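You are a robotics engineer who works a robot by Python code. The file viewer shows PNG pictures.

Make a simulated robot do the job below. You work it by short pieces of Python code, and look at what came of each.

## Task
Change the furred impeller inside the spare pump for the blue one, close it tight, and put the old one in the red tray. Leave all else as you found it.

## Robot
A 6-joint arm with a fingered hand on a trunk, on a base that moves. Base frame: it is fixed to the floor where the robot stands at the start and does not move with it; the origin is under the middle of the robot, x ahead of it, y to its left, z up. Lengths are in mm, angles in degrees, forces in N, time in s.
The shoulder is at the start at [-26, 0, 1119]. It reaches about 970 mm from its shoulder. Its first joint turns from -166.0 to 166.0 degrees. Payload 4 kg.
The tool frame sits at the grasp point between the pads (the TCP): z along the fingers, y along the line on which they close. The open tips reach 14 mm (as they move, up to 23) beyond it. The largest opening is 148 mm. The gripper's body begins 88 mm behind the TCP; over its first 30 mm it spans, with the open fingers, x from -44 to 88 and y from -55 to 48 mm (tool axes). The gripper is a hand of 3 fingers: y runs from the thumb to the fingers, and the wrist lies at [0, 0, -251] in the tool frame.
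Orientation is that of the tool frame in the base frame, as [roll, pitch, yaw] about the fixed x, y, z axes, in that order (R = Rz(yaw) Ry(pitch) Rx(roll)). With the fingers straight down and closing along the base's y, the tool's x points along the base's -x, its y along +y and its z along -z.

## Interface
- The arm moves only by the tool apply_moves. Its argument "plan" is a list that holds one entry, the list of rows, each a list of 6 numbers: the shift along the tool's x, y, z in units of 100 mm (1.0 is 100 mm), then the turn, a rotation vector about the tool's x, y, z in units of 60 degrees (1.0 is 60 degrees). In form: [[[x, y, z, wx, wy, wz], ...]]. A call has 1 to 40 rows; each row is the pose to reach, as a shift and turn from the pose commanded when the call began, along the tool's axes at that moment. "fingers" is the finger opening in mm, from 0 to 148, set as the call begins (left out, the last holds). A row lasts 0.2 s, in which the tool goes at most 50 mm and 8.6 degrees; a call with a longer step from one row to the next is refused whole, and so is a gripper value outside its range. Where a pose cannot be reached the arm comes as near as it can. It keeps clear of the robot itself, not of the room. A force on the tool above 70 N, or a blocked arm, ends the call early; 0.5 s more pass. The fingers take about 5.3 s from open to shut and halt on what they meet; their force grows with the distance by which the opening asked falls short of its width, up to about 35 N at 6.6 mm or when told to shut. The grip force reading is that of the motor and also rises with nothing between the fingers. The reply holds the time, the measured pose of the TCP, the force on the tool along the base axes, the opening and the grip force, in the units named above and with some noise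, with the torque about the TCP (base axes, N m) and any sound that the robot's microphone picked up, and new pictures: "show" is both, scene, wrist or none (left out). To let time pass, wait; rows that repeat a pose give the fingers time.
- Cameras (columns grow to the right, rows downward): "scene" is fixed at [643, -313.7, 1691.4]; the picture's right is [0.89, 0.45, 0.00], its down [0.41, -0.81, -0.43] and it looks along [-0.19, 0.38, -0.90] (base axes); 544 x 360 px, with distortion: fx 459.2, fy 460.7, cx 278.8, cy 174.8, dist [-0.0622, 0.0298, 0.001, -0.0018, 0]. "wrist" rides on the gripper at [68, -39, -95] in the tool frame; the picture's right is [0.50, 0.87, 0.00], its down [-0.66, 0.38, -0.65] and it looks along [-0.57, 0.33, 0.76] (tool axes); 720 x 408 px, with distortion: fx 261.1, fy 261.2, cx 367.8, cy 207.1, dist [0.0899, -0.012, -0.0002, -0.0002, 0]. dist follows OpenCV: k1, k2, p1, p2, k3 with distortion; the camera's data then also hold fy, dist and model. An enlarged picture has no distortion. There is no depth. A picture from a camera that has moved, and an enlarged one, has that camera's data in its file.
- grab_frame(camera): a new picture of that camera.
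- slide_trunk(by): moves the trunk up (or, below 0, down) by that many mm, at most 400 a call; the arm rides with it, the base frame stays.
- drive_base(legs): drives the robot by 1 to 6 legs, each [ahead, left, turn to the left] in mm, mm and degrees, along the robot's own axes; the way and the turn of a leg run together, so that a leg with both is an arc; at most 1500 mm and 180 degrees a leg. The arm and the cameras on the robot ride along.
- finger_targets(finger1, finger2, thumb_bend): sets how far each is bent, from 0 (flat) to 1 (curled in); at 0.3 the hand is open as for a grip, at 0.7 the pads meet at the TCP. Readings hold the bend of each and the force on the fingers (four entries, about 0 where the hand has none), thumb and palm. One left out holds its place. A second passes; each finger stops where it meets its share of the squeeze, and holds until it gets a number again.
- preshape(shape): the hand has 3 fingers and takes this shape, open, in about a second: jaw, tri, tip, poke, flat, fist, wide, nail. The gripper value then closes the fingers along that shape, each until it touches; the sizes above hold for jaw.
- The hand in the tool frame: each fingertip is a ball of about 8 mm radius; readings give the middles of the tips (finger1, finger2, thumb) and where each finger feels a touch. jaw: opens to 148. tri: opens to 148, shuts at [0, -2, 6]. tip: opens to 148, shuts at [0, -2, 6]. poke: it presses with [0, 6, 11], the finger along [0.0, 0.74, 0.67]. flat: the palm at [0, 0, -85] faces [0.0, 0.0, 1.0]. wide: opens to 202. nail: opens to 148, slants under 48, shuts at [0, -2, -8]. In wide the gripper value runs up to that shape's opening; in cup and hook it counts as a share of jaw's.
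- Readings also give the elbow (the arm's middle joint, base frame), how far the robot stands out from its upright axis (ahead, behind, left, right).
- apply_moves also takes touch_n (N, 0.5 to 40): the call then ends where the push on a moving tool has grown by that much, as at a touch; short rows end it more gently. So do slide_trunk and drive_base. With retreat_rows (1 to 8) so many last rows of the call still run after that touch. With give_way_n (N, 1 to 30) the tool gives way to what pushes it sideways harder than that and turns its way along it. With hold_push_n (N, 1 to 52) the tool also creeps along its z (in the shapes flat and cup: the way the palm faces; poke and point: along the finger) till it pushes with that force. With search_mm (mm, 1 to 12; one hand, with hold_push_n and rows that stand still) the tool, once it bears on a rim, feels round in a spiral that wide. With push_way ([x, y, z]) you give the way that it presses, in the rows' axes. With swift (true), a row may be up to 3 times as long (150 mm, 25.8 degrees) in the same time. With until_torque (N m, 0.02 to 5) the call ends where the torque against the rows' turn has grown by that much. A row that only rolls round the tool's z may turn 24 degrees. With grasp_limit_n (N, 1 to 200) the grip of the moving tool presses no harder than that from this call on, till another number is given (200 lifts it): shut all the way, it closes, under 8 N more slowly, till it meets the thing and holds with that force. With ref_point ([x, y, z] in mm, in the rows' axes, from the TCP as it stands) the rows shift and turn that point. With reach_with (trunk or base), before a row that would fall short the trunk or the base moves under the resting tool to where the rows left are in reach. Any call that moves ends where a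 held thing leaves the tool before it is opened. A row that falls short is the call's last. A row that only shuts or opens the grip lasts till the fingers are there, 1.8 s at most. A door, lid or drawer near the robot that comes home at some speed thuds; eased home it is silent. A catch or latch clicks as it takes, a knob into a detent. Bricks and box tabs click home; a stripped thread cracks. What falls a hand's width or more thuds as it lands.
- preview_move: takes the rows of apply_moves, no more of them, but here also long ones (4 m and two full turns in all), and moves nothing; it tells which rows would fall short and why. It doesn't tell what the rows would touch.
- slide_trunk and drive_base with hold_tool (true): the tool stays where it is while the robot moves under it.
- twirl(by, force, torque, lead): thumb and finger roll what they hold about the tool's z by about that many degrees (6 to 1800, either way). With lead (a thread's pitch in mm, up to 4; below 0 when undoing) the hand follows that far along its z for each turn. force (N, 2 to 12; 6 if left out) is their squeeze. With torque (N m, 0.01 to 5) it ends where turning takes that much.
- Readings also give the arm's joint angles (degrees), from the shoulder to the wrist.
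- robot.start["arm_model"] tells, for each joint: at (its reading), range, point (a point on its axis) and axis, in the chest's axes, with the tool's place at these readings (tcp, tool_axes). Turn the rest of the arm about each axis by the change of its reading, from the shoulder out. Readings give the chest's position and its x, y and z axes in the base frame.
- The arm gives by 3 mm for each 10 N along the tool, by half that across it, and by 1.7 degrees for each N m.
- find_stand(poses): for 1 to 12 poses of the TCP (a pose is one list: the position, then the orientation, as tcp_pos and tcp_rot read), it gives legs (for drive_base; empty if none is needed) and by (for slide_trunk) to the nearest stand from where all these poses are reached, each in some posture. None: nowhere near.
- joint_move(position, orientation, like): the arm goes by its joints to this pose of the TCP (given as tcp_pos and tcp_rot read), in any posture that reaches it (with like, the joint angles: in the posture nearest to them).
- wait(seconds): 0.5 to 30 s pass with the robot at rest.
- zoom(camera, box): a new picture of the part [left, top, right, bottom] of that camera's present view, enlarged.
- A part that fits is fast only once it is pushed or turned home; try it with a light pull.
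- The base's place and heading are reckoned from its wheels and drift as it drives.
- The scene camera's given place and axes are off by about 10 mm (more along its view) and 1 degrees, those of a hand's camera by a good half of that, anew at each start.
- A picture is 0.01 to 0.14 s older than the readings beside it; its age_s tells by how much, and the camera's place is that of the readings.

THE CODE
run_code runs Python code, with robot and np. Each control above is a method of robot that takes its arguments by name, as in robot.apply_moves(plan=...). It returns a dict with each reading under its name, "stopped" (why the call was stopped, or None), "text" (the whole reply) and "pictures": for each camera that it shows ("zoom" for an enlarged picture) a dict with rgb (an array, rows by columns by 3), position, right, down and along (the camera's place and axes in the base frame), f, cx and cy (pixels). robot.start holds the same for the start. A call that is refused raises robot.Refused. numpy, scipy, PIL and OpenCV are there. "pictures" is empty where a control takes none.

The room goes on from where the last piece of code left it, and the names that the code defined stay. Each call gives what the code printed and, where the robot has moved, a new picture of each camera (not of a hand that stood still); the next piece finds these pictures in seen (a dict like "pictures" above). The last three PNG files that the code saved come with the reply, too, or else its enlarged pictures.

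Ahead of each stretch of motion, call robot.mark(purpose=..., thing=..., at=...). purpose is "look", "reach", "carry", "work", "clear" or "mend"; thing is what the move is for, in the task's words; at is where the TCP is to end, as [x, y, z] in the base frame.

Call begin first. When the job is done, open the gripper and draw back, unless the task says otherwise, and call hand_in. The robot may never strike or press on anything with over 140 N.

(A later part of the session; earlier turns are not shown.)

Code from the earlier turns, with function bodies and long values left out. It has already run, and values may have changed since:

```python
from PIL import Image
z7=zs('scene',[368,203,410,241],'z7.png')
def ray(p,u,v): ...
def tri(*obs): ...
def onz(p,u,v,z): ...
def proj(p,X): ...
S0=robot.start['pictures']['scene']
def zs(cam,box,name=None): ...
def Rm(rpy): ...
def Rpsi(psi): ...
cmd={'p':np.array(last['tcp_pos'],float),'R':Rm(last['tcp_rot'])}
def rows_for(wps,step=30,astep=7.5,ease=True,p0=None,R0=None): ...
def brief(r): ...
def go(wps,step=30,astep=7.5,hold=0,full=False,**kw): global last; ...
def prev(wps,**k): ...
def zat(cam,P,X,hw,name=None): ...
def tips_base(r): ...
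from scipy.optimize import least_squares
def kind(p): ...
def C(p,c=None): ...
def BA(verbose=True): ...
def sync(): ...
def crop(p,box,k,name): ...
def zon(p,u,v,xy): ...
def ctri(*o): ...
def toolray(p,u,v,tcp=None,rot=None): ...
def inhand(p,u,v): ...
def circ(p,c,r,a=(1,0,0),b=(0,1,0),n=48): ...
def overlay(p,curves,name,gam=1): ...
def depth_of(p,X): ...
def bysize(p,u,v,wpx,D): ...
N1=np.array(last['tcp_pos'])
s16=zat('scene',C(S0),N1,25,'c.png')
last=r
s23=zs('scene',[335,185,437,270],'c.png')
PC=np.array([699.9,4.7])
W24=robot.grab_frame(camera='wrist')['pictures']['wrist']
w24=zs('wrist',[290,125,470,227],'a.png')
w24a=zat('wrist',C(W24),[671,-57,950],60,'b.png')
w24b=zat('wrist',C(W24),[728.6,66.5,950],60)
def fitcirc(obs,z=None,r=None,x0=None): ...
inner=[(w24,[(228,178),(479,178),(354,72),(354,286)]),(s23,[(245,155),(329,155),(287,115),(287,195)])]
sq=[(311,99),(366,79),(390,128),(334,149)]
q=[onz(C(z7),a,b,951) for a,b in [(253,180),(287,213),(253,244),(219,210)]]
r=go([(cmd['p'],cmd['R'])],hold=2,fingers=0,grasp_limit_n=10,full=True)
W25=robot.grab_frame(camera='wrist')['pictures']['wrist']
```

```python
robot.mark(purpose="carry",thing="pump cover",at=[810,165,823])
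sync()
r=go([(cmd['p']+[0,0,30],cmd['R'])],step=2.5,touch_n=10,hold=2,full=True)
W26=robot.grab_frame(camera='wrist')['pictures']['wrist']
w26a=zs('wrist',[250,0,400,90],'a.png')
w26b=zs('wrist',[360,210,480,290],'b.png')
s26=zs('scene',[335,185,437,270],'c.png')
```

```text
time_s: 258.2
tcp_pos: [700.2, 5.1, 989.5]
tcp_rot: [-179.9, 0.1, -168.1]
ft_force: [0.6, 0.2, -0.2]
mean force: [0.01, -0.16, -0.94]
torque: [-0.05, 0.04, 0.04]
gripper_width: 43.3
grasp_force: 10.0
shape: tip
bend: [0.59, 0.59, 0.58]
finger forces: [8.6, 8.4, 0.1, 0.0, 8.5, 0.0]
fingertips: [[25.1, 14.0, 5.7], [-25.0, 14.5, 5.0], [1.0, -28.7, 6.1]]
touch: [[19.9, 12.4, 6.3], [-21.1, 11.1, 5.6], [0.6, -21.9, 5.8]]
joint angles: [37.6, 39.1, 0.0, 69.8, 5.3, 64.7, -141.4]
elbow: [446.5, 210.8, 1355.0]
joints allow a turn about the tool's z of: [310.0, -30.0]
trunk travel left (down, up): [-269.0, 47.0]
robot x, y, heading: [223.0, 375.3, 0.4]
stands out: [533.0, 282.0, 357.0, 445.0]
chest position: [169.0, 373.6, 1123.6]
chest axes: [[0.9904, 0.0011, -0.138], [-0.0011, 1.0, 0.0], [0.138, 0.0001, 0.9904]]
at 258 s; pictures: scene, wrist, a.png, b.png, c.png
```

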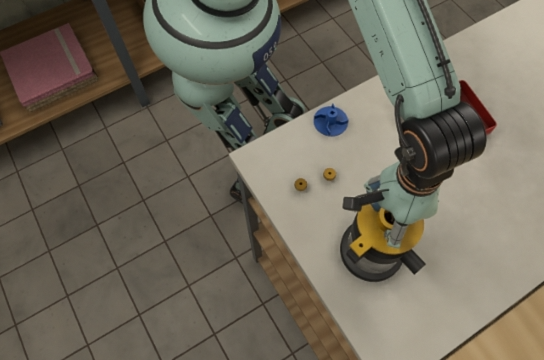

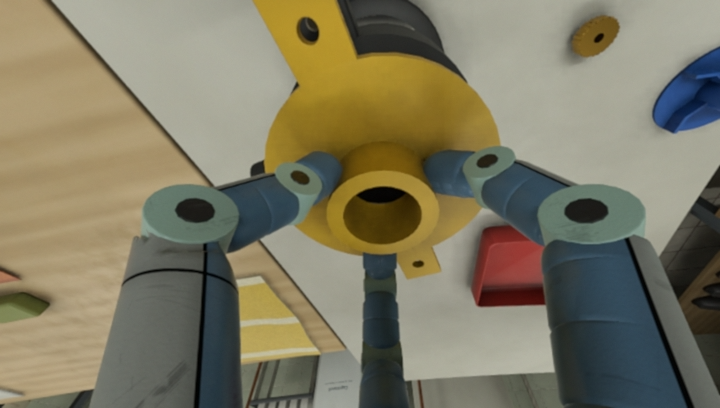

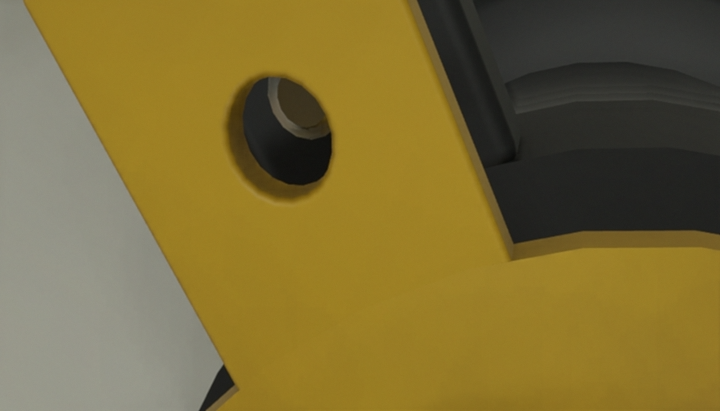

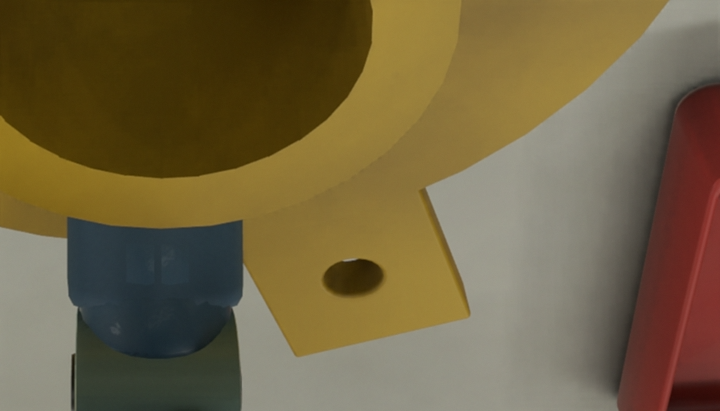

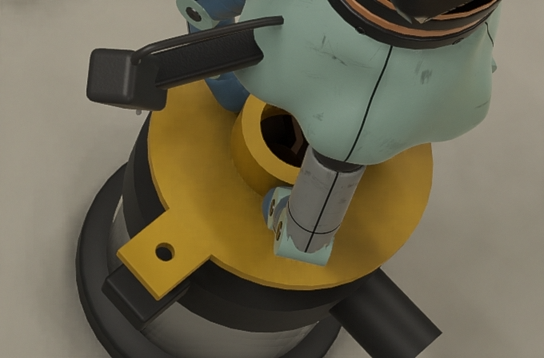

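```python
robot.mark(purpose="carry",thing="pump cover",at=[657,176,822])
sync()
r=go([([700,8,1015],12),([657,176,1010],12),([657,176,842],12)],step=30)
s27=zs('scene',[335,185,437,270],'c.png')
s27c=zat('scene',C(S0),[657,176,815],60,'b.png')
```

```text
{'stopped': None, 'time_s': 261.2, 'tcp_pos': [656.9, 176.0, 841.8], 'tcp_rot': [179.9, -0.1, -167.7], 'ft_force': [-0.4, -0.1, -0.5], 'torque': [0.0, -0.01, -0.01], 'gripper_width': 43.3, 'grasp_force': 10.0, 'finger forces': [8.4, 8.3, 0.1, 0.1, 8.5, 0.0], 'fingertips': [[25.1, 14.0, 5.7], [-25.0, 14.5, 5.0], [1.0, -28.7, 6.1]], 'joint angles': [23.5, 35.8, 0.0, 105.0, 5.9, 31.9, -130.6]}
at 261 s; pictures: scene, wrist, c.png, b.png
```

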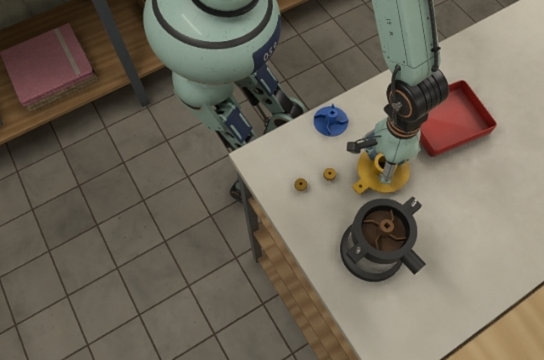

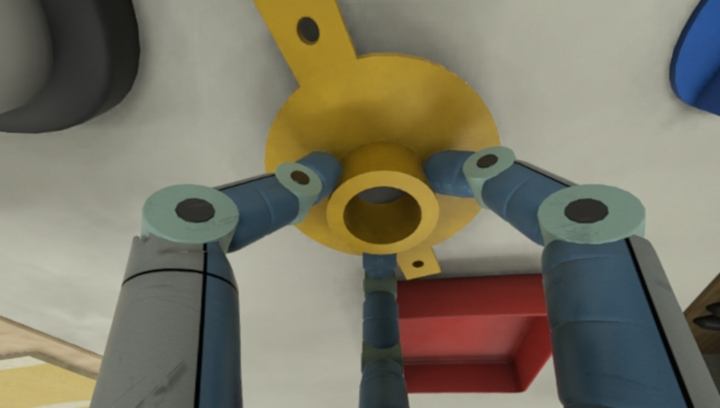

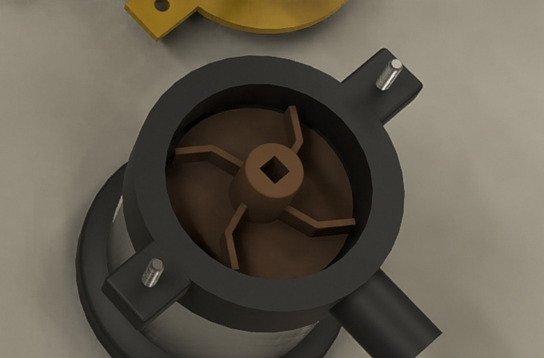

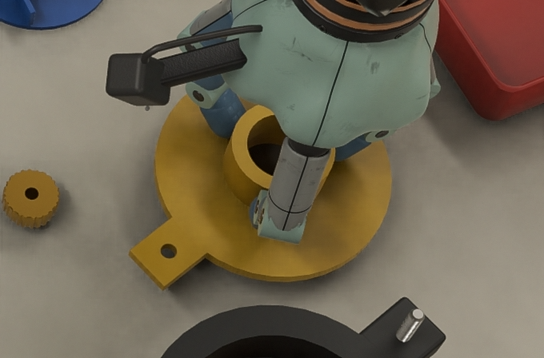

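```python
r=go([([657,176,816],12)],step=4,touch_n=2.5)
if r['stopped']:
    CV=dict(r)
    robot.mark(purpose="clear",thing="pump cover",at=[657,176,860])
    r=go([(cmd['p'],cmd['R'])],fingers=60)
    w28=zs('wrist',[290,155,470,257])
    r=go([([cmd['p'][0],cmd['p'][1],855],12)],step=20)
    robot.mark(purpose="reach",thing="furred impeller",at=[700,4.6,945])
    r=go([([657,172,1005],0),([700,4.6,1005],-14),([700,4.6,975],-14)],step=35,fingers=36)
    W29=robot.grab_frame(camera='wrist')['pictures']['wrist']
    w29=zat('wrist',C(W29),[700,4.6,945],60,'a.png')
    w29a=zat('wrist',C(W29),[671.8,-57.6,950],60,'b.png')
    w29b=zat('wrist',C(W29),[728,66.4,950],60,'c.png')
```

```text
{'stopped': "stopped in row 8: the force on the tool changed by as much as was asked; the commanded pose now lies on the row's line, as far along as the tool got", 'time_s': 263.2, 'tcp_pos': [656.1, 175.7, 824.1], 'tcp_rot': [-180.0, 0.0, -167.6], 'ft_force': [0.1, 0.0, -0.3], 'torque': [-0.02, -0.01, 0.01], 'gripper_width': 43.6, 'grasp_force': 10.2, 'finger forces': [9.6, 9.3, 0.0, 0.0, 9.7, 0.1], 'fingertips': [[24.8, 14.3, 4.9], [-25.0, 14.5, 5.0], [0.0, -28.3, 5.8]], 'joint angles': [23.3, 38.1, 0.0, 104.7, 6.2, 29.9, -130.7]}
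{'stopped': None, 'time_s': 264.2, 'tcp_pos': [656.1, 175.7, 824.1], 'tcp_rot': [-180.0, 0.0, -167.7], 'ft_force': [-0.5, 0.9, -0.6], 'torque': [0.0, 0.03, 0.05], 'gripper_width': 59.9, 'grasp_force': 0.0, 'finger forces': [0.0, 0.0, 0.0, 0.0, 0.0, 0.0], 'fingertips': [[33.6, 18.8, 6.4], [-33.5, 18.1, 5.4], [0.0, -38.1, 5.9]], 'joint angles': [23.3, 38.1, 0.0, 104.7, 6.2, 29.9, -130.8]}
{'stopped': None, 'time_s': 265.1, 'tcp_pos': [657.3, 176.7, 854.2], 'tcp_rot': [-180.0, 0.0, -168.2], 'ft_force': [0.4, -0.6, -0.7], 'torque': [-0.02, 0.0, 0.0], 'gripper_width': 60.0, 'grasp_force': 0.1, 'finger forces': [0.0, 0.1, 0.0, 0.0, 0.0, 0.1], 'fingertips': [[33.6, 18.8, 6.4], [-33.5, 18.1, 5.4], [0.0, -38.1, 5.9]], 'joint angles': [23.5, 34.4, 0.0, 105.2, 5.7, 33.2, -129.9]}
{'stopped': None, 'time_s': 267.7, 'tcp_pos': [701.2, 4.6, 975.0], 'tcp_rot': [179.9, 0.0, 165.8], 'ft_force': [0.3, -0.3, -0.8], 'torque': [0.02, 0.01, -0.02], 'gripper_width': 35.6, 'grasp_force': 0.0, 'finger forces': [0.1, 0.1, 0.0, 0.0, 0.0, 0.1], 'fingertips': [[22.9, 13.2, 5.6], [-21.7, 12.8, 6.3], [-0.2, -25.6, 6.1]], 'joint angles': [37.6, 40.2, 0.0, 70.5, 5.5, 63.1, -115.6]}
at 268 s; pictures: scene, wrist, a.png, b.png, c.png
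```

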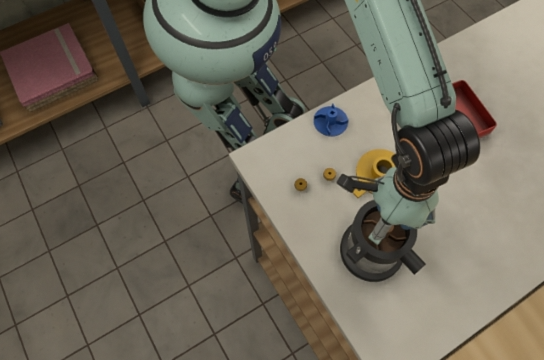

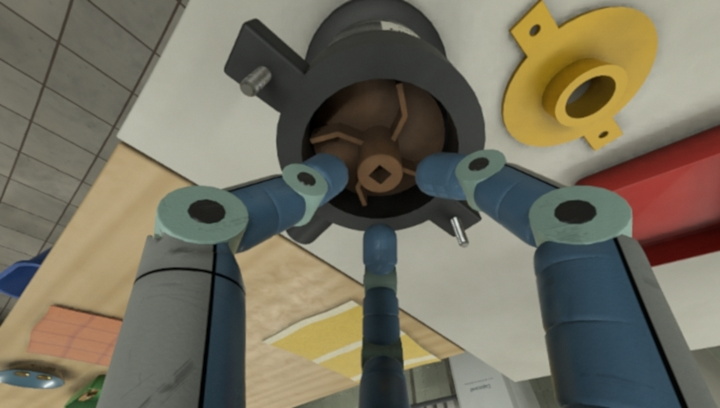

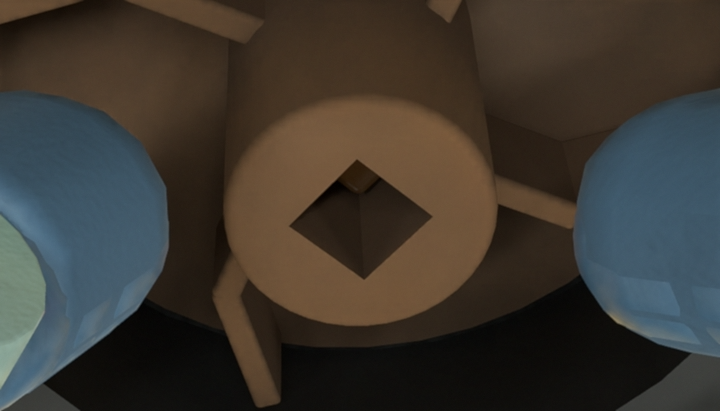

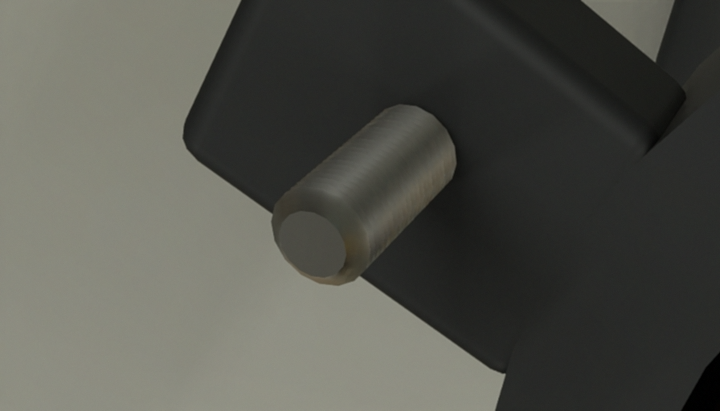

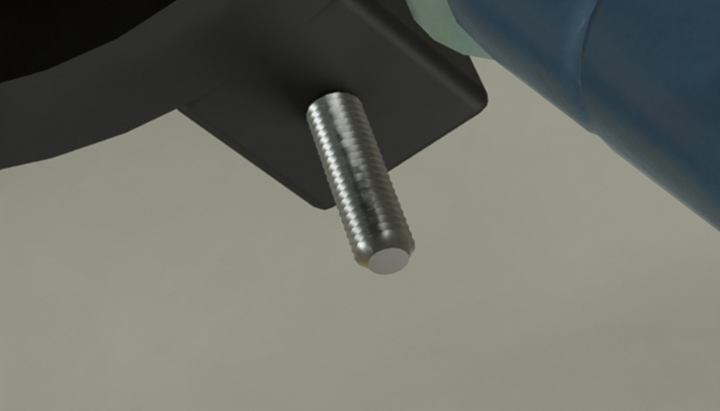

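```python
def sqfit(p,pts,z):
    q=[onz(C(p),a,b,z) for a,b in pts];an=[float(np.degrees(np.arctan2(*(q[(i+1)%4]-q[i])[[1,0]])))%90 for i in range(4)]
    return np.mean(q,0),np.round(an,1),round(float(np.mean(an)),2),round(float((np.linalg.norm(q[0]-q[2])+np.linalg.norm(q[1]-q[3]))/2/2**.5),2)
for z in (957,958.7,960):
    a=onz(C(w29a),312,244,z);b=onz(C(w29b),389,261,z);print(z,a,b,(a+b)/2,np.linalg.norm(a-b),np.degrees(np.arctan2(*(b-a)[[1,0]])))
SQ29=[(357,159),(433,217),(364,280),(289,226)]
for z in (946,948,950): print(sqfit(w29,SQ29,z),fitcirc([(w29,[(225,213),(496,213),(360,95),(360,325)])],z=z,x0=[700,5,z,11])[0])
print(ctri((w29,360.5,221),(s27,274.5,170)))
print(ctri((w29a,312,244),(s27,156.5,265)),ctri((w29b,389,261),(s27,396.5,64)))
```

```text
957 [672.37  -57.887 957.   ] [728.712  67.515 957.   ] [700.541   4.814 957.   ] 137.47747781906446 65.806093504211
958.7 [671.663 -57.321 958.7  ] [727.11   66.088 958.7  ] [699.386   4.384 958.7  ] 135.2926091587377 65.80609350421102
960 [671.123 -56.887 960.   ] [725.884  64.998 960.   ] [698.503   4.055 960.   ] 133.6218272420174 65.80609350421102
(array([701.219,   5.153, 946.   ]), array([65.5, 65.4, 65.5, 65.8]), 65.55, 9.08) [700.73    4.96  946.     12.064]
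(array([699.976,   4.689, 948.   ]), array([65.5, 65.4, 65.5, 65.8]), 65.55, 8.93) [699.496   4.499 948.     11.86 ]
(array([698.732,   4.225, 950.   ]), array([65.5, 65.4, 65.5, 65.8]), 65.55, 8.78) [698.261   4.038 950.     11.655]
(array([700.89 ,   5.291, 946.797]), [0.37, 0.37])
(array([672.451, -57.322, 958.013]), [0.54, 0.54]) (array([728.892,  67.578, 956.804]), [0.08, 0.08])
at 268 s; pictures: none, as the robot has not moved
```

```python
sync()
r=go([([699.8,4.6,944.5],-14)],step=12)
r=go([(cmd['p'],cmd['R'])],hold=2,fingers=0,grasp_limit_n=10,full=True)
G_old=dict(r)
W30=robot.grab_frame(camera='wrist')['pictures']['wrist']
w30=zs('wrist',[320,170,440,240],'a.png')
w30a=zat('wrist',C(W30),[671.8,-57.6,950],60,'b.png')
w30b=zat('wrist',C(W30),[728,66.4,950],60,'c.png')
```

```text
{'stopped': None, 'time_s': 268.8, 'tcp_pos': [698.6, 4.7, 944.6], 'tcp_rot': [179.9, 0.0, 165.8], 'ft_force': [0.5, -0.1, -0.8], 'torque': [0.02, -0.02, -0.02], 'gripper_width': 35.6, 'grasp_force': 0.2, 'finger forces': [0.0, 0.1, 0.0, 0.0, 0.0, 0.0], 'fingertips': [[22.9, 13.2, 5.6], [-21.7, 12.8, 6.3], [-0.2, -25.6, 6.1]], 'joint angles': [37.4, 42.1, 0.0, 72.4, 5.7, 59.3, -115.8]}
time_s: 270.7
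tcp_pos: [698.0, 3.9, 943.4]
tcp_rot: [179.9, 0.0, 165.8]
ft_force: [-0.5, -0.9, 0.1]
mean force: [-0.08, -0.68, 0.15]
torque: [-0.03, -0.01, 0.02]
gripper_width: 17.9
grasp_force: 8.6
shape: tip
bend: [0.65, 0.64, 0.66]
finger forces: [6.3, 7.4, 0.1, 0.0, 8.1, 0.0]
fingertips: [[16.3, 7.6, 5.9], [-16.4, 10.6, 5.2], [-0.2, -16.0, 5.7]]
touch: [[10.0, 6.4, 5.3], [-9.9, 7.6, 5.7], [-1.2, -10.6, 5.9]]
joint angles: [37.4, 42.1, 0.0, 72.4, 5.7, 59.3, -115.8]
elbow: [451.7, 205.9, 1337.9]
joints allow a turn about the tool's z of: [280.0, -50.0]
trunk travel left (down, up): [-269.0, 47.0]
robot x, y, heading: [223.0, 375.3, 0.4]
stands out: [534.0, 282.0, 357.0, 431.0]
chest position: [168.9, 373.5, 1123.6]
chest axes: [[0.9904, 0.0011, -0.138], [-0.0011, 1.0, 0.0001], [0.138, 0.0001, 0.9904]]
at 271 s; pictures: scene, wrist, a.png, b.png, c.png
```

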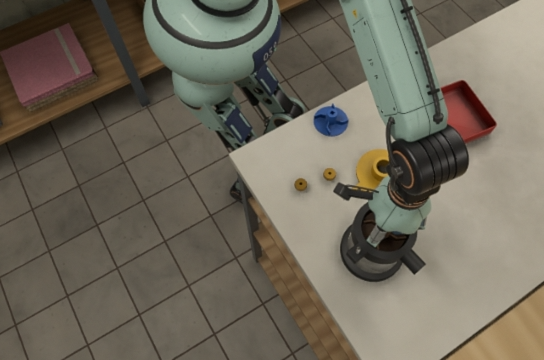

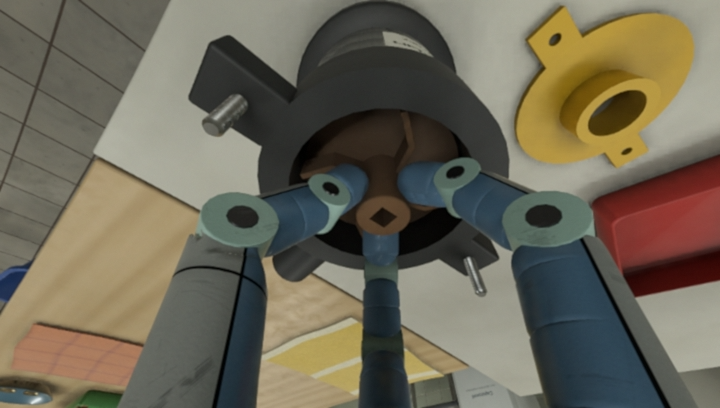

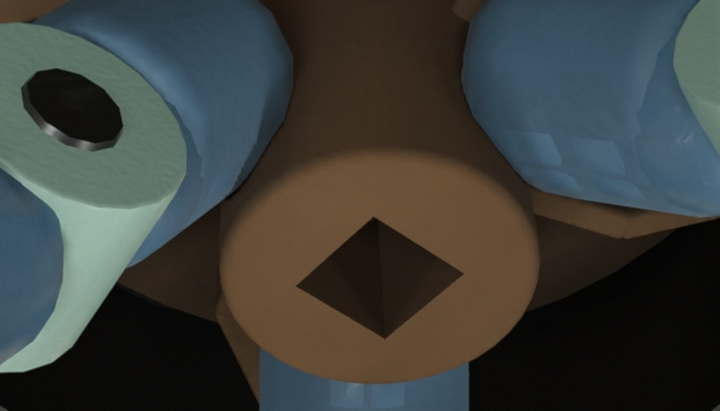

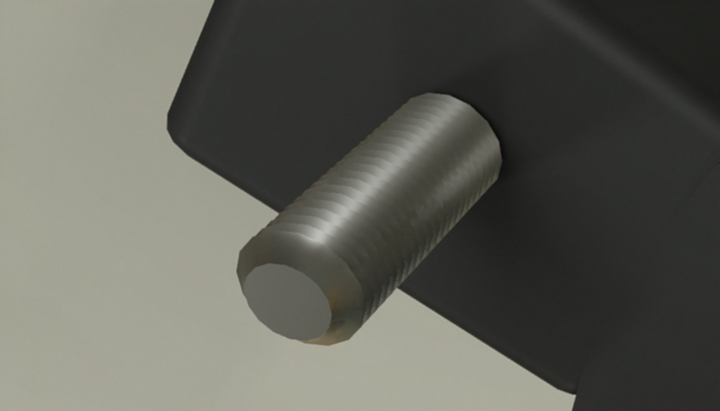

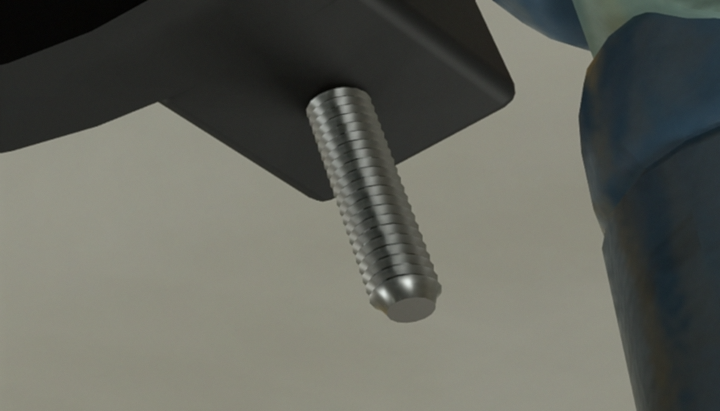

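```python
robot.mark(purpose="work",thing="furred impeller",at=[699,4.5,985])
sync()
r=go([([699.0,4.5,959],cmd['R'])],step=2,touch_n=10,hold=2,full=True)
w31=zs('wrist',[320,170,440,240],'a.png')
s31=zs('scene',[335,185,437,290],'c.png')
```

```text
time_s: 273.1
tcp_pos: [699.8, 5.0, 958.0]
tcp_rot: [180.0, 0.0, 165.8]
ft_force: [-1.7, -3.4, 0.2]
mean force: [-1.38, -2.63, -1.01]
torque: [-0.07, -0.02, 0.01]
gripper_width: 17.9
grasp_force: 10.5
shape: tip
bend: [0.65, 0.64, 0.66]
finger forces: [7.3, 8.7, 0.1, 0.0, 12.3, 0.0]
fingertips: [[15.1, 7.9, 4.5], [-16.3, 8.6, 6.0], [-0.2, -16.0, 5.7]]
touch: [[9.5, 5.9, 4.8], [-11.2, 6.2, 6.2], [-1.1, -10.8, 7.6]]
joint angles: [37.4, 41.1, 0.0, 71.7, 5.4, 60.9, -115.5]
elbow: [450.5, 205.0, 1344.8]
joints allow a turn about the tool's z of: [280.0, -50.0]
trunk travel left (down, up): [-269.0, 47.0]
robot x, y, heading: [223.0, 375.3, 0.4]
stands out: [535.0, 282.0, 356.0, 431.0]
chest position: [168.9, 373.2, 1123.6]
chest axes: [[0.9904, 0.0011, -0.1379], [-0.001, 1.0, 0.0004], [0.1379, -0.0002, 0.9904]]
at 273 s; pictures: scene, wrist, a.png, c.png
```

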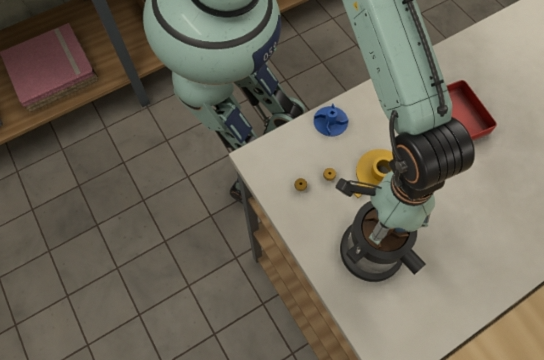

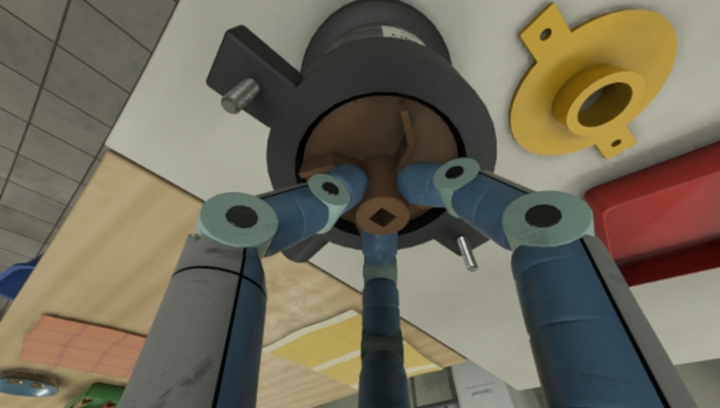

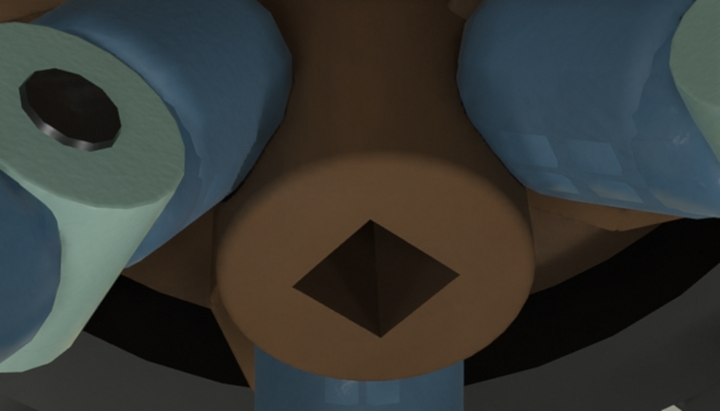

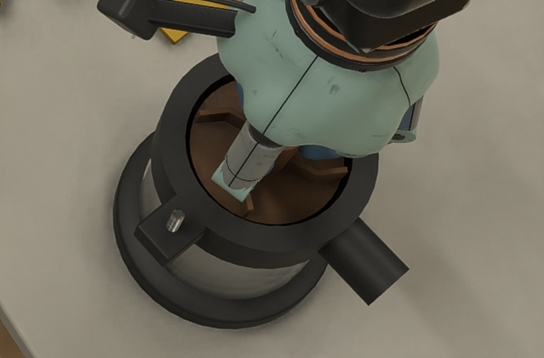

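```python
sync()
r=go([([699.3,4.2,961],cmd['R']),([699.3,4.2,982],cmd['R'])],step=2,touch_n=10,hold=1,full=True)
w32=zs('wrist',[320,170,440,240],'a.png')
W32=robot.grab_frame(camera='wrist')['pictures']['wrist']
```

```text
time_s: 276.3
tcp_pos: [698.9, 3.8, 982.9]
tcp_rot: [179.9, 0.0, 165.8]
ft_force: [1.1, 0.6, -0.5]
torque: [-0.03, 0.03, 0.01]
gripper_width: 17.9
grasp_force: 9.6
shape: tip
bend: [0.65, 0.64, 0.66]
finger forces: [8.1, 9.9, 0.0, 0.0, 9.3, 0.0]
fingertips: [[16.0, 7.9, 6.5], [-16.3, 8.6, 6.0], [-0.2, -16.0, 5.7]]
touch: [[10.3, 6.7, 6.3], [-10.4, 6.7, 6.2], [-1.0, -11.6, 5.9]]
joint angles: [37.7, 39.5, 0.0, 70.4, 5.5, 63.9, -115.6]
elbow: [443.1, 211.4, 1355.5]
joints allow a turn about the tool's z of: [280.0, -50.0]
trunk travel left (down, up): [-269.0, 47.0]
robot x, y, heading: [223.0, 375.3, 0.4]
stands out: [534.0, 282.0, 357.0, 431.0]
chest position: [168.9, 373.6, 1123.6]
chest axes: [[0.9904, 0.0011, -0.138], [-0.0011, 1.0, 0.0], [0.138, 0.0001, 0.9904]]
at 276 s; pictures: scene, wrist, a.png
```

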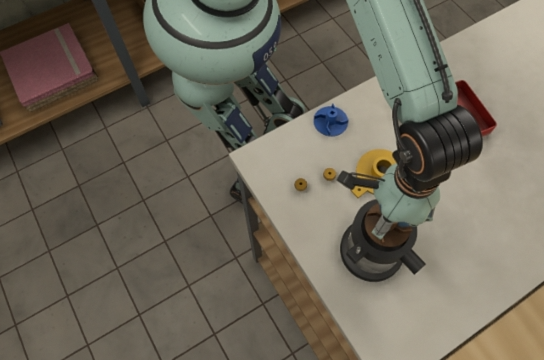

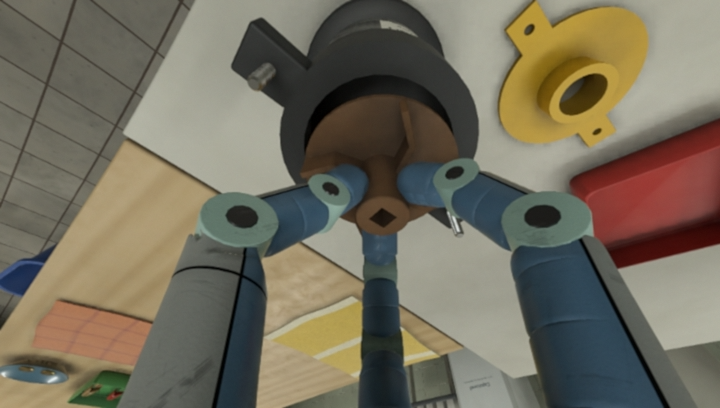

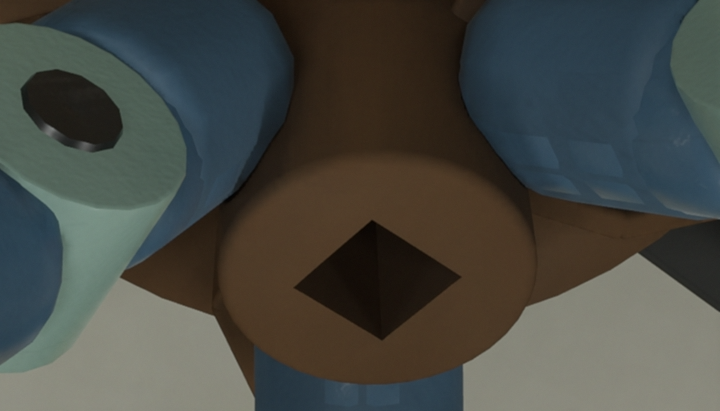

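```python
robot.mark(purpose="carry",thing="furred impeller",at=[739,361,835])
sync()
r=go([([699,4,1015],-14),([736,330,960],-14),([739,361,900],-14),([739,361,848],-14)],step=35)
if not r['stopped']:
    r=go([([739,361,828],-14)],step=4,touch_n=2.5)
s33=zs('scene',[355,202,415,250],'a.png')
s33w=zs('scene',[335,185,437,270],'b.png')
s33b=zs('scene',[305,98,357,142],'c.png')
```

```text
{'stopped': None, 'time_s': 279.8, 'tcp_pos': [737.7, 362.9, 847.0], 'tcp_rot': [-179.9, 0.0, 166.4], 'ft_force': [0.0, 0.2, -1.1], 'torque': [-0.02, 0.03, 0.01], 'gripper_width': 17.9, 'grasp_force': 9.6, 'finger forces': [8.0, 9.7, 0.1, 0.0, 9.2, 0.1], 'fingertips': [[16.0, 7.9, 6.5], [-16.3, 8.6, 6.0], [-0.2, -16.0, 5.7]], 'joint angles': [1.3, 38.7, 0.0, 95.8, 0.1, 37.5, -77.5]}
{'stopped': "stopped in row 6: the force on the tool changed by as much as was asked; the commanded pose now lies on the row's line, as far along as the tool got", 'time_s': 281.5, 'tcp_pos': [738.8, 362.8, 835.0], 'tcp_rot': [-179.9, 0.1, 166.4], 'ft_force': [0.8, 0.3, -0.1], 'torque': [0.02, 0.01, 0.01], 'gripper_width': 18.3, 'grasp_force': 10.1, 'finger forces': [8.7, 10.9, 0.1, 0.0, 10.9, 0.1], 'fingertips': [[14.9, 7.9, 4.4], [-16.3, 8.6, 6.0], [-0.2, -16.0, 5.7]], 'joint angles': [1.3, 40.1, 0.0, 95.7, 0.0, 36.3, -77.6]}
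at 281 s; pictures: scene, wrist, a.png, b.png, c.png
```

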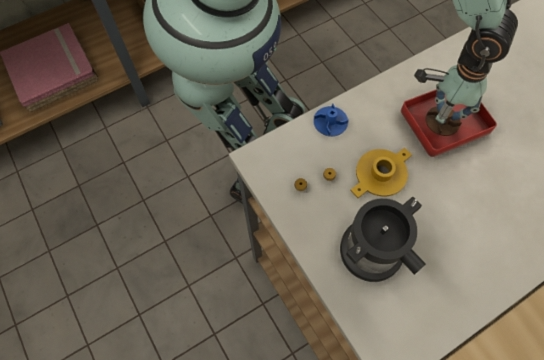

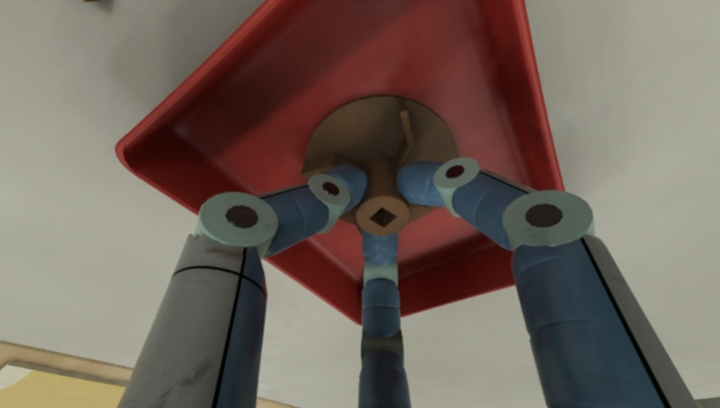

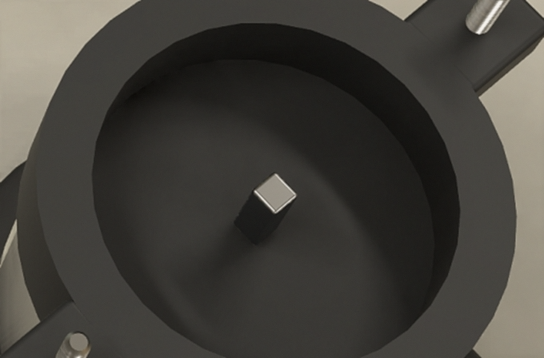

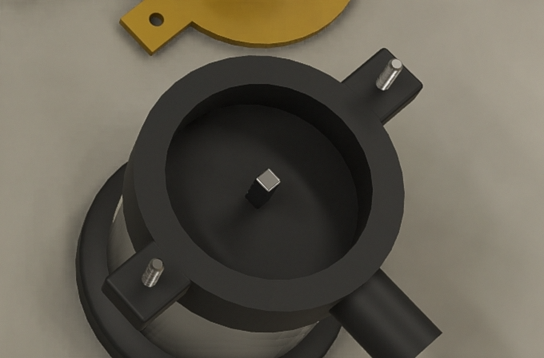

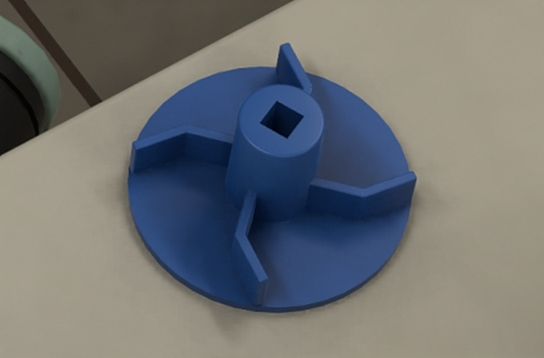

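```python
print('shaft',zon(s33,275.5,193,(700.9,5.3)),sqfit(s33,[(276,172),(297,194),(275,214),(253,192)],939))
print('old hub in scene',sqfit(s27,[(275,155),(290,171),(274,185),(260,169)],948))
print('blue',sqfit(s33b,[(276,100),(304,115),(288,139),(260,123)],836.3))
print('N1',onz(C(s16),259,191,816),N1)
print('studs',onz(C(s33w),156.5,265,958.2),onz(C(s33w),396.5,64,958.2))
```

```text
shaft [701.062   5.276 935.653] (array([700.798,   3.85 , 939.   ]), array([65.5, 67.7, 67.1, 66.7]), 66.76, 7.27)
old hub in scene (array([701.021,   5.215, 948.   ]), array([64.8, 66.7, 62.8, 68.6]), 65.74, 8.91)
blue (array([504.526, 245.869, 836.3  ]), array([83.3, 85.2, 81.6, 84.3]), 83.61, 8.95)
N1 [557.845 116.855 816.   ] [558.3 119.4 817.2]
studs [672.907 -57.088 958.2  ] [728.774  66.767 958.2  ]
at 281 s; pictures: none, as the robot has not moved
```

```python
robot.mark(purpose="clear",thing="furred impeller",at=[739,363,880])
r=go([(cmd['p'],cmd['R'])],fingers=36)
robot.mark(purpose="reach",thing="blue impeller",at=[505,248,832])
r=go([([738.8,362.8,895],-14),([505,248,895],4),([505,248,863],4)],step=35)
W34=robot.grab_frame(camera='wrist')['pictures']['wrist']
w34=zat('wrist',C(W34),[505,248,833],60,'a.png')
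s34=zs('scene',[390,70,505,165],'b.png')
```

```text
{'stopped': None, 'time_s': 282.8, 'tcp_pos': [738.8, 362.8, 834.8], 'tcp_rot': [-179.9, 0.1, 166.4], 'ft_force': [-0.2, -0.5, 0.0], 'torque': [0.02, -0.01, 0.0], 'gripper_width': 38.0, 'grasp_force': 0.0, 'finger forces': [0.1, 0.1, 0.0, 0.0, 0.0, 0.0], 'fingertips': [[22.1, 12.6, 5.3], [-22.7, 12.9, 5.7], [-0.2, -26.3, 6.3]], 'joint angles': [1.4, 40.1, 0.0, 95.6, 0.1, 36.3, -77.6]}
{'stopped': None, 'time_s': 285.4, 'tcp_pos': [505.5, 247.0, 864.3], 'tcp_rot': [179.9, -0.3, -176.0], 'ft_force': [-0.1, 0.1, 0.1], 'torque': [-0.02, 0.01, 0.01], 'gripper_width': 36.9, 'grasp_force': 0.0, 'finger forces': [0.0, 0.1, 0.0, 0.0, 0.0, 0.1], 'fingertips': [[22.1, 12.6, 5.3], [-22.7, 12.9, 5.7], [0.3, -25.4, 5.9]], 'joint angles': [22.7, 19.4, 0.0, 137.6, 10.6, 16.3, -126.6]}
at 285 s; pictures: scene, wrist, a.png, b.png
```

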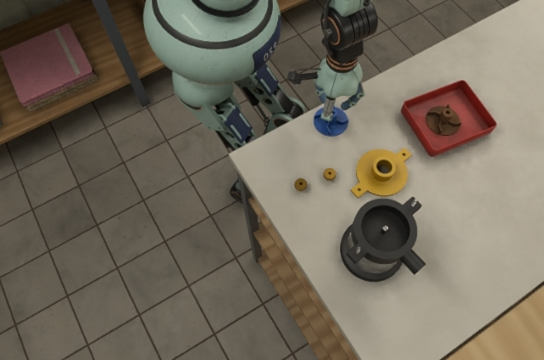

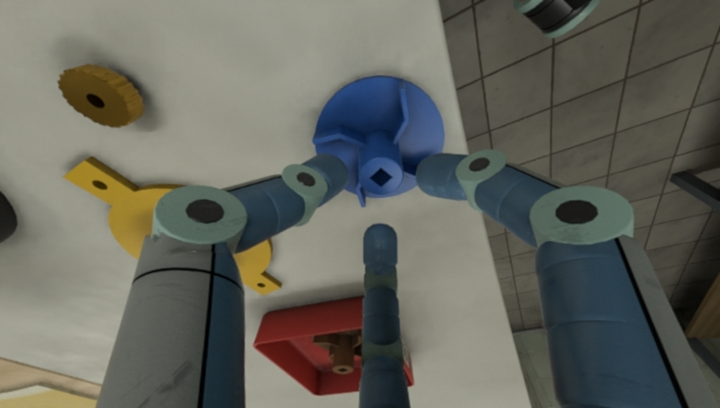

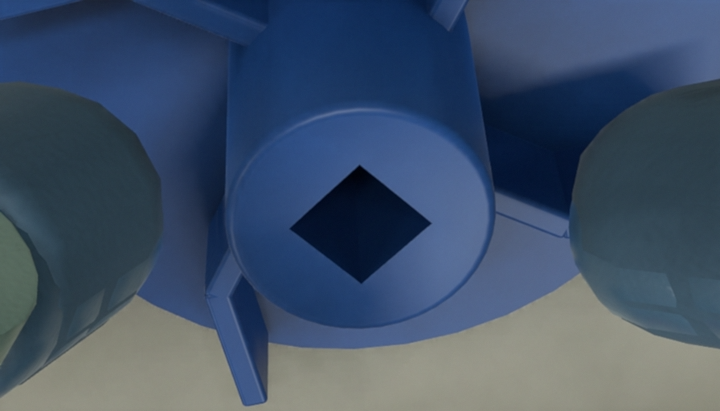

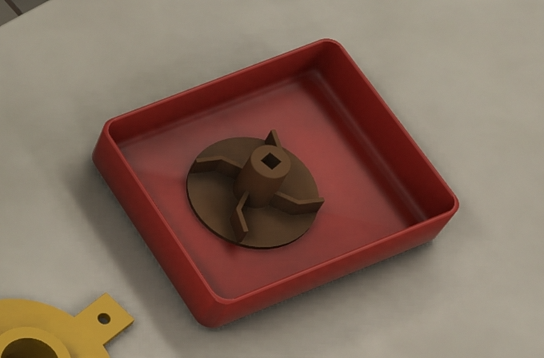

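```python
SQ34=[(360,165),(432,224),(361,284),(289,229)]
for z in (835,836.3,838): print(sqfit(w34,SQ34,z),fitcirc([(w34,[(226,219),(495,219),(360,103),(360,329)])],z=z,x0=[505,248,z,11])[0])
c=sqfit(w34,SQ34,836.5)[0]
sync()
r=go([([c[0],c[1],832.5],4)],step=12)
r=go([(cmd['p'],cmd['R'])],hold=4,fingers=0,grasp_limit_n=10,full=True)
w35=zs('wrist',[320,170,440,240],'a.png')
w35d=zs('wrist',[280,85,480,200],'b.png')
```

```text
(array([506.117, 248.636, 835.   ]), array([81.7, 81.4, 82. , 81.6]), 81.66, 8.98) [505.765 248.366 835.     11.941]
(array([505.443, 248.087, 836.3  ]), array([81.7, 81.4, 82. , 81.6]), 81.66, 8.88) [505.095 247.82  836.3    11.809]
(array([504.562, 247.37 , 838.   ]), array([81.7, 81.4, 82. , 81.6]), 81.66, 8.75) [504.219 247.107 838.     11.637]
{'stopped': None, 'time_s': 286.7, 'tcp_pos': [504.4, 247.6, 832.1], 'tcp_rot': [-179.7, 0.2, -176.1], 'ft_force': [0.3, -1.0, 0.6], 'torque': [0.0, 0.02, -0.01], 'gripper_width': 36.9, 'grasp_force': 0.0, 'finger forces': [0.0, 0.0, 0.1, 0.0, 0.1, 0.0], 'fingertips': [[22.1, 12.6, 5.3], [-22.7, 12.9, 5.7], [0.3, -25.4, 5.9]], 'joint angles': [22.3, 24.8, 0.0, 137.8, 16.7, 10.1, -132.4]}
time_s: 288.6
tcp_pos: [504.4, 247.5, 832.1]
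tcp_rot: [-179.7, 0.2, -176.1]
ft_force: [0.5, -0.7, 0.2]
mean force: [0.14, -0.08, 0.14]
torque: [0.01, -0.02, -0.02]
gripper_width: 20.5
grasp_force: 10.3
shape: tip
bend: [0.65, 0.65, 0.65]
finger forces: [8.5, 8.1, 0.0, 0.0, 8.3, 0.0]
fingertips: [[15.1, 8.5, 5.1], [-15.1, 9.5, 6.5], [0.0, -15.9, 4.5]]
touch: [[11.7, 5.8, 4.7], [-10.0, 8.0, 4.4], [-1.9, -11.2, 4.9]]
joint angles: [22.3, 24.8, 0.0, 137.8, 16.8, 10.1, -132.4]
elbow: [417.4, 303.2, 1417.6]
joints allow a turn about the tool's z of: [300.0, -40.0]
trunk travel left (down, up): [-269.0, 47.0]
robot x, y, heading: [223.0, 375.3, 0.4]
stands out: [335.0, 282.0, 357.0, 260.0]
chest position: [168.9, 373.6, 1123.6]
chest axes: [[0.9904, 0.0011, -0.138], [-0.0011, 1.0, 0.0], [0.138, 0.0001, 0.9904]]
at 289 s; pictures: scene, wrist, a.png, b.png
```

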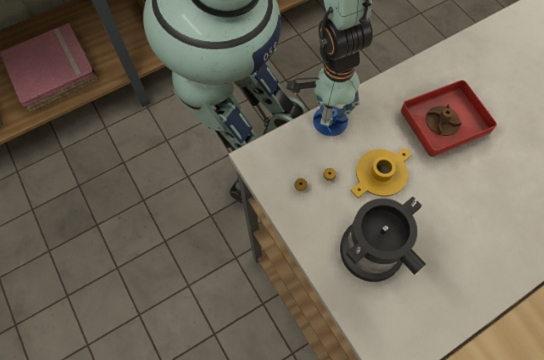

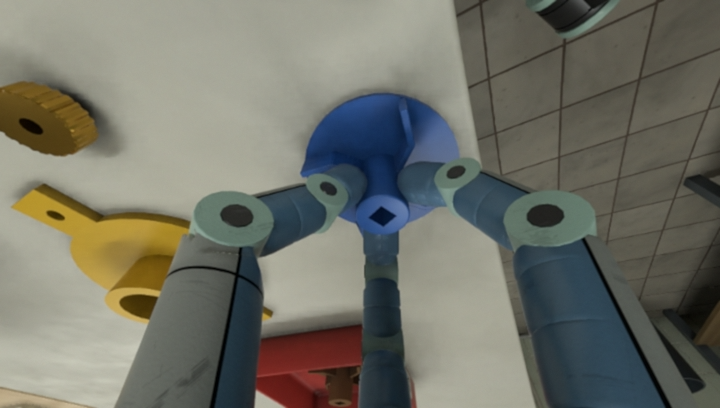

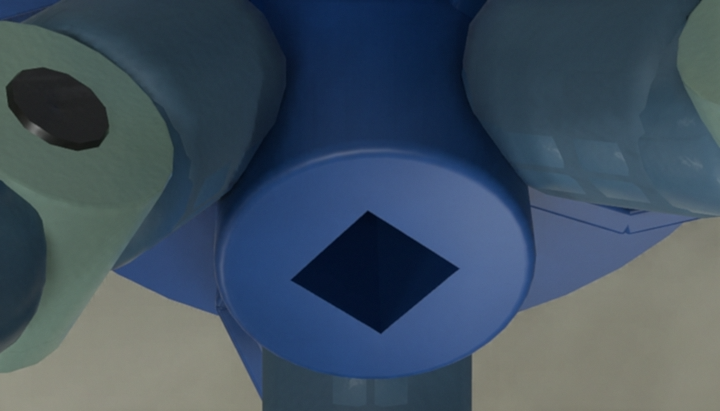

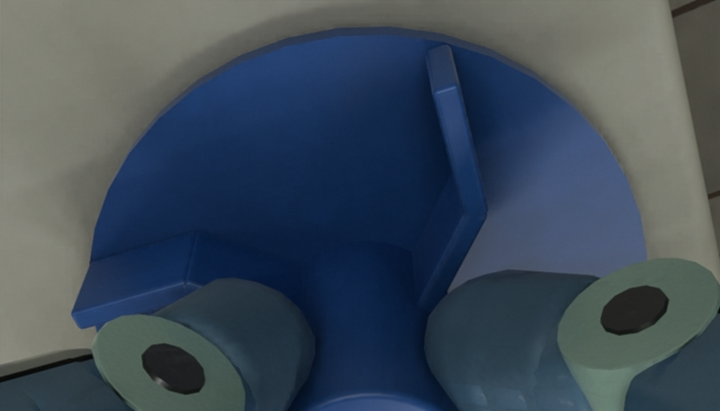

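```python
robot.mark(purpose="carry",thing="blue impeller",at=[699,4.2,944])
sync()
r=go([([504.4,247.5,875],3.9),([570,170,1015],-4),([699,4.2,1012],-13),([699,4.2,974],-13)],step=32,hold=1)
W36=robot.grab_frame(camera='wrist')['pictures']['wrist']
w36=zs('wrist',[320,170,440,240],'a.png')
w36a=zat('wrist',C(W36),[671.8,-57.6,950],60,'b.png')
w36b=zat('wrist',C(W36),[728,66.4,950],60,'c.png')
w36d=zs('wrist',[260,65,500,200])
```

```text
{'stopped': None, 'time_s': 292.4, 'tcp_pos': [698.3, 3.5, 973.4], 'tcp_rot': [-179.9, -0.2, 167.0], 'ft_force': [0.4, -0.3, -0.2], 'torque': [0.01, 0.03, 0.0], 'gripper_width': 20.3, 'grasp_force': 9.8, 'finger forces': [8.0, 8.5, 0.0, 0.0, 8.5, 0.0], 'fingertips': [[14.8, 9.3, 5.0], [-16.6, 9.3, 6.4], [-0.1, -16.3, 5.3]], 'joint angles': [37.7, 40.0, 0.0, 71.1, 5.4, 62.7, -116.8]}
at 292 s; pictures: scene, wrist, a.png, b.png, c.png
```

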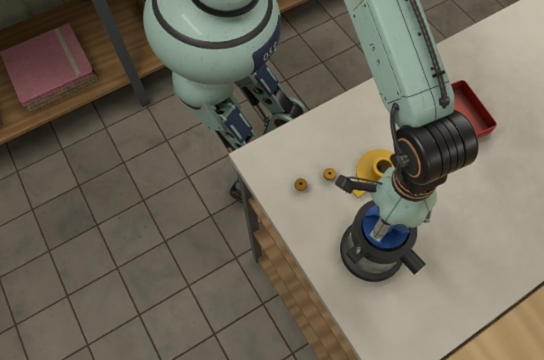

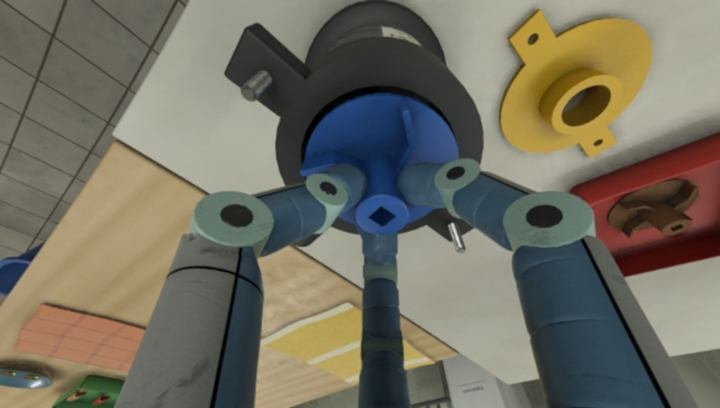

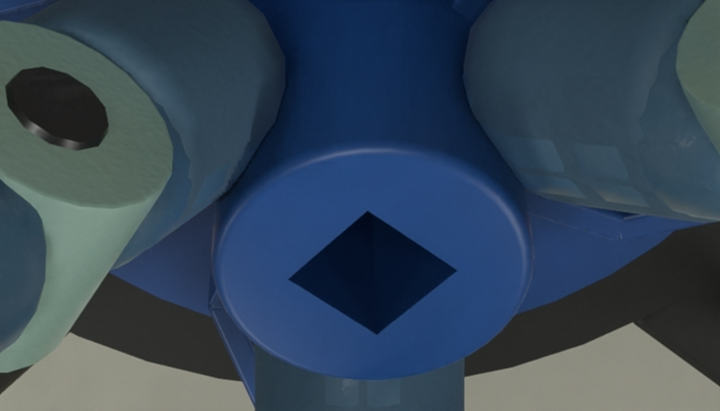

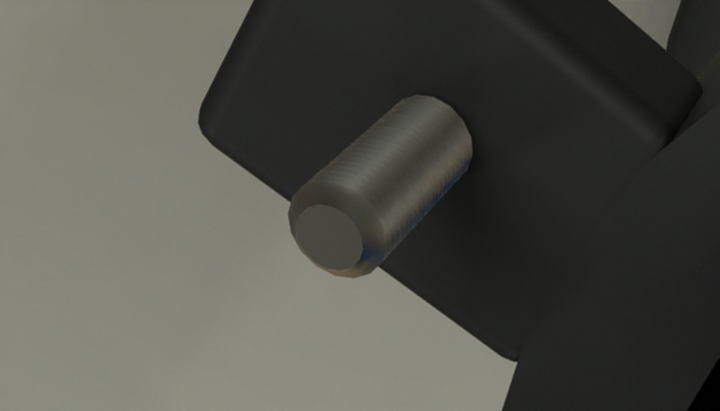

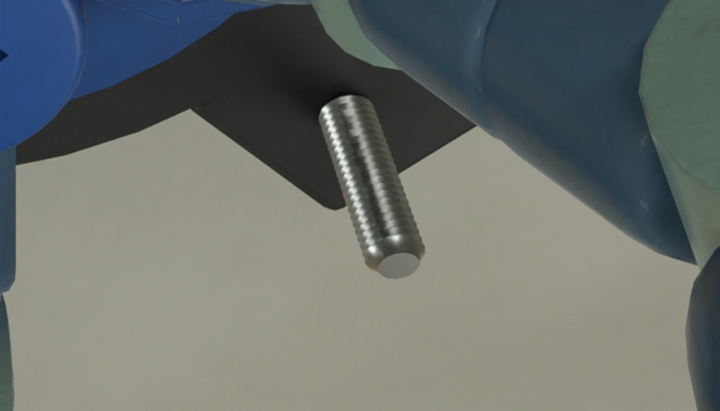

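```python
from scipy.optimize import brentq
def studs(pa,ua,pb,ub,L=136.):
    f=lambda z:np.linalg.norm(onz(C(pa),*ua,z)-onz(C(pb),*ub,z))-L
    z=brentq(f,780,990);a=onz(C(pa),*ua,z);b=onz(C(pb),*ub,z)
    return (a+b)/2,round(float(np.degrees(np.arctan2(*(b-a)[[1,0]]))),2),a,b
def sqsize(p,pts,side=8.9):
    def f(z):
        q=[onz(C(p),a,b,z) for a,b in pts];return (np.linalg.norm(q[0]-q[2])+np.linalg.norm(q[1]-q[3]))/2/2**.5-side
    return sqfit(p,pts,brentq(f,800,1000))
print('29',studs(w29a,(312,244),w29b,(389,261))[:2],sqsize(w29,SQ29))
SQ30=[(374,216),(465,274),(385,339),(295,286)]
print('30',studs(w30a,(287.5,301),w30b,(410,308))[:2],sqsize(w30,SQ30),sqfit(w30,SQ30,948.2))
SQ36=[(368,211),(458,270),(377,335),(287,279)]
print('36',studs(w36a,(329,237),w36b,(399.5,265.5))[:2],sqsize(w36,SQ36),sqfit(w36,SQ36,977.3))
Image.fromarray((255*(w36d['rgb']/255.)**0.6).astype(np.uint8)).save('a.png')
```

```text
29 (array([699.76 ,   4.523, 958.15 ]), 65.81) (array([699.733,   4.599, 948.39 ]), array([65.5, 65.4, 65.5, 65.8]), 65.55, 8.9)
30 (array([700.378,   5.268, 959.859]), 65.86) (array([699.915,   5.873, 950.736]), array([67.1, 66.5, 67.5, 66.8]), 66.97, 8.9) (array([702.126,   6.698, 948.2  ]), array([67.1, 66.5, 67.5, 66.8]), 66.97, 9.17)
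36 (array([699.154,   5.283, 958.376]), 65.69) (array([697.499,   5.398, 978.902]), array([67.5, 66.9, 67.1, 66. ]), 66.88, 8.9) (array([698.869,   5.935, 977.3  ]), array([67.5, 66.9, 67.1, 66. ]), 66.88, 9.07)
at 292 s; pictures: a.png
```

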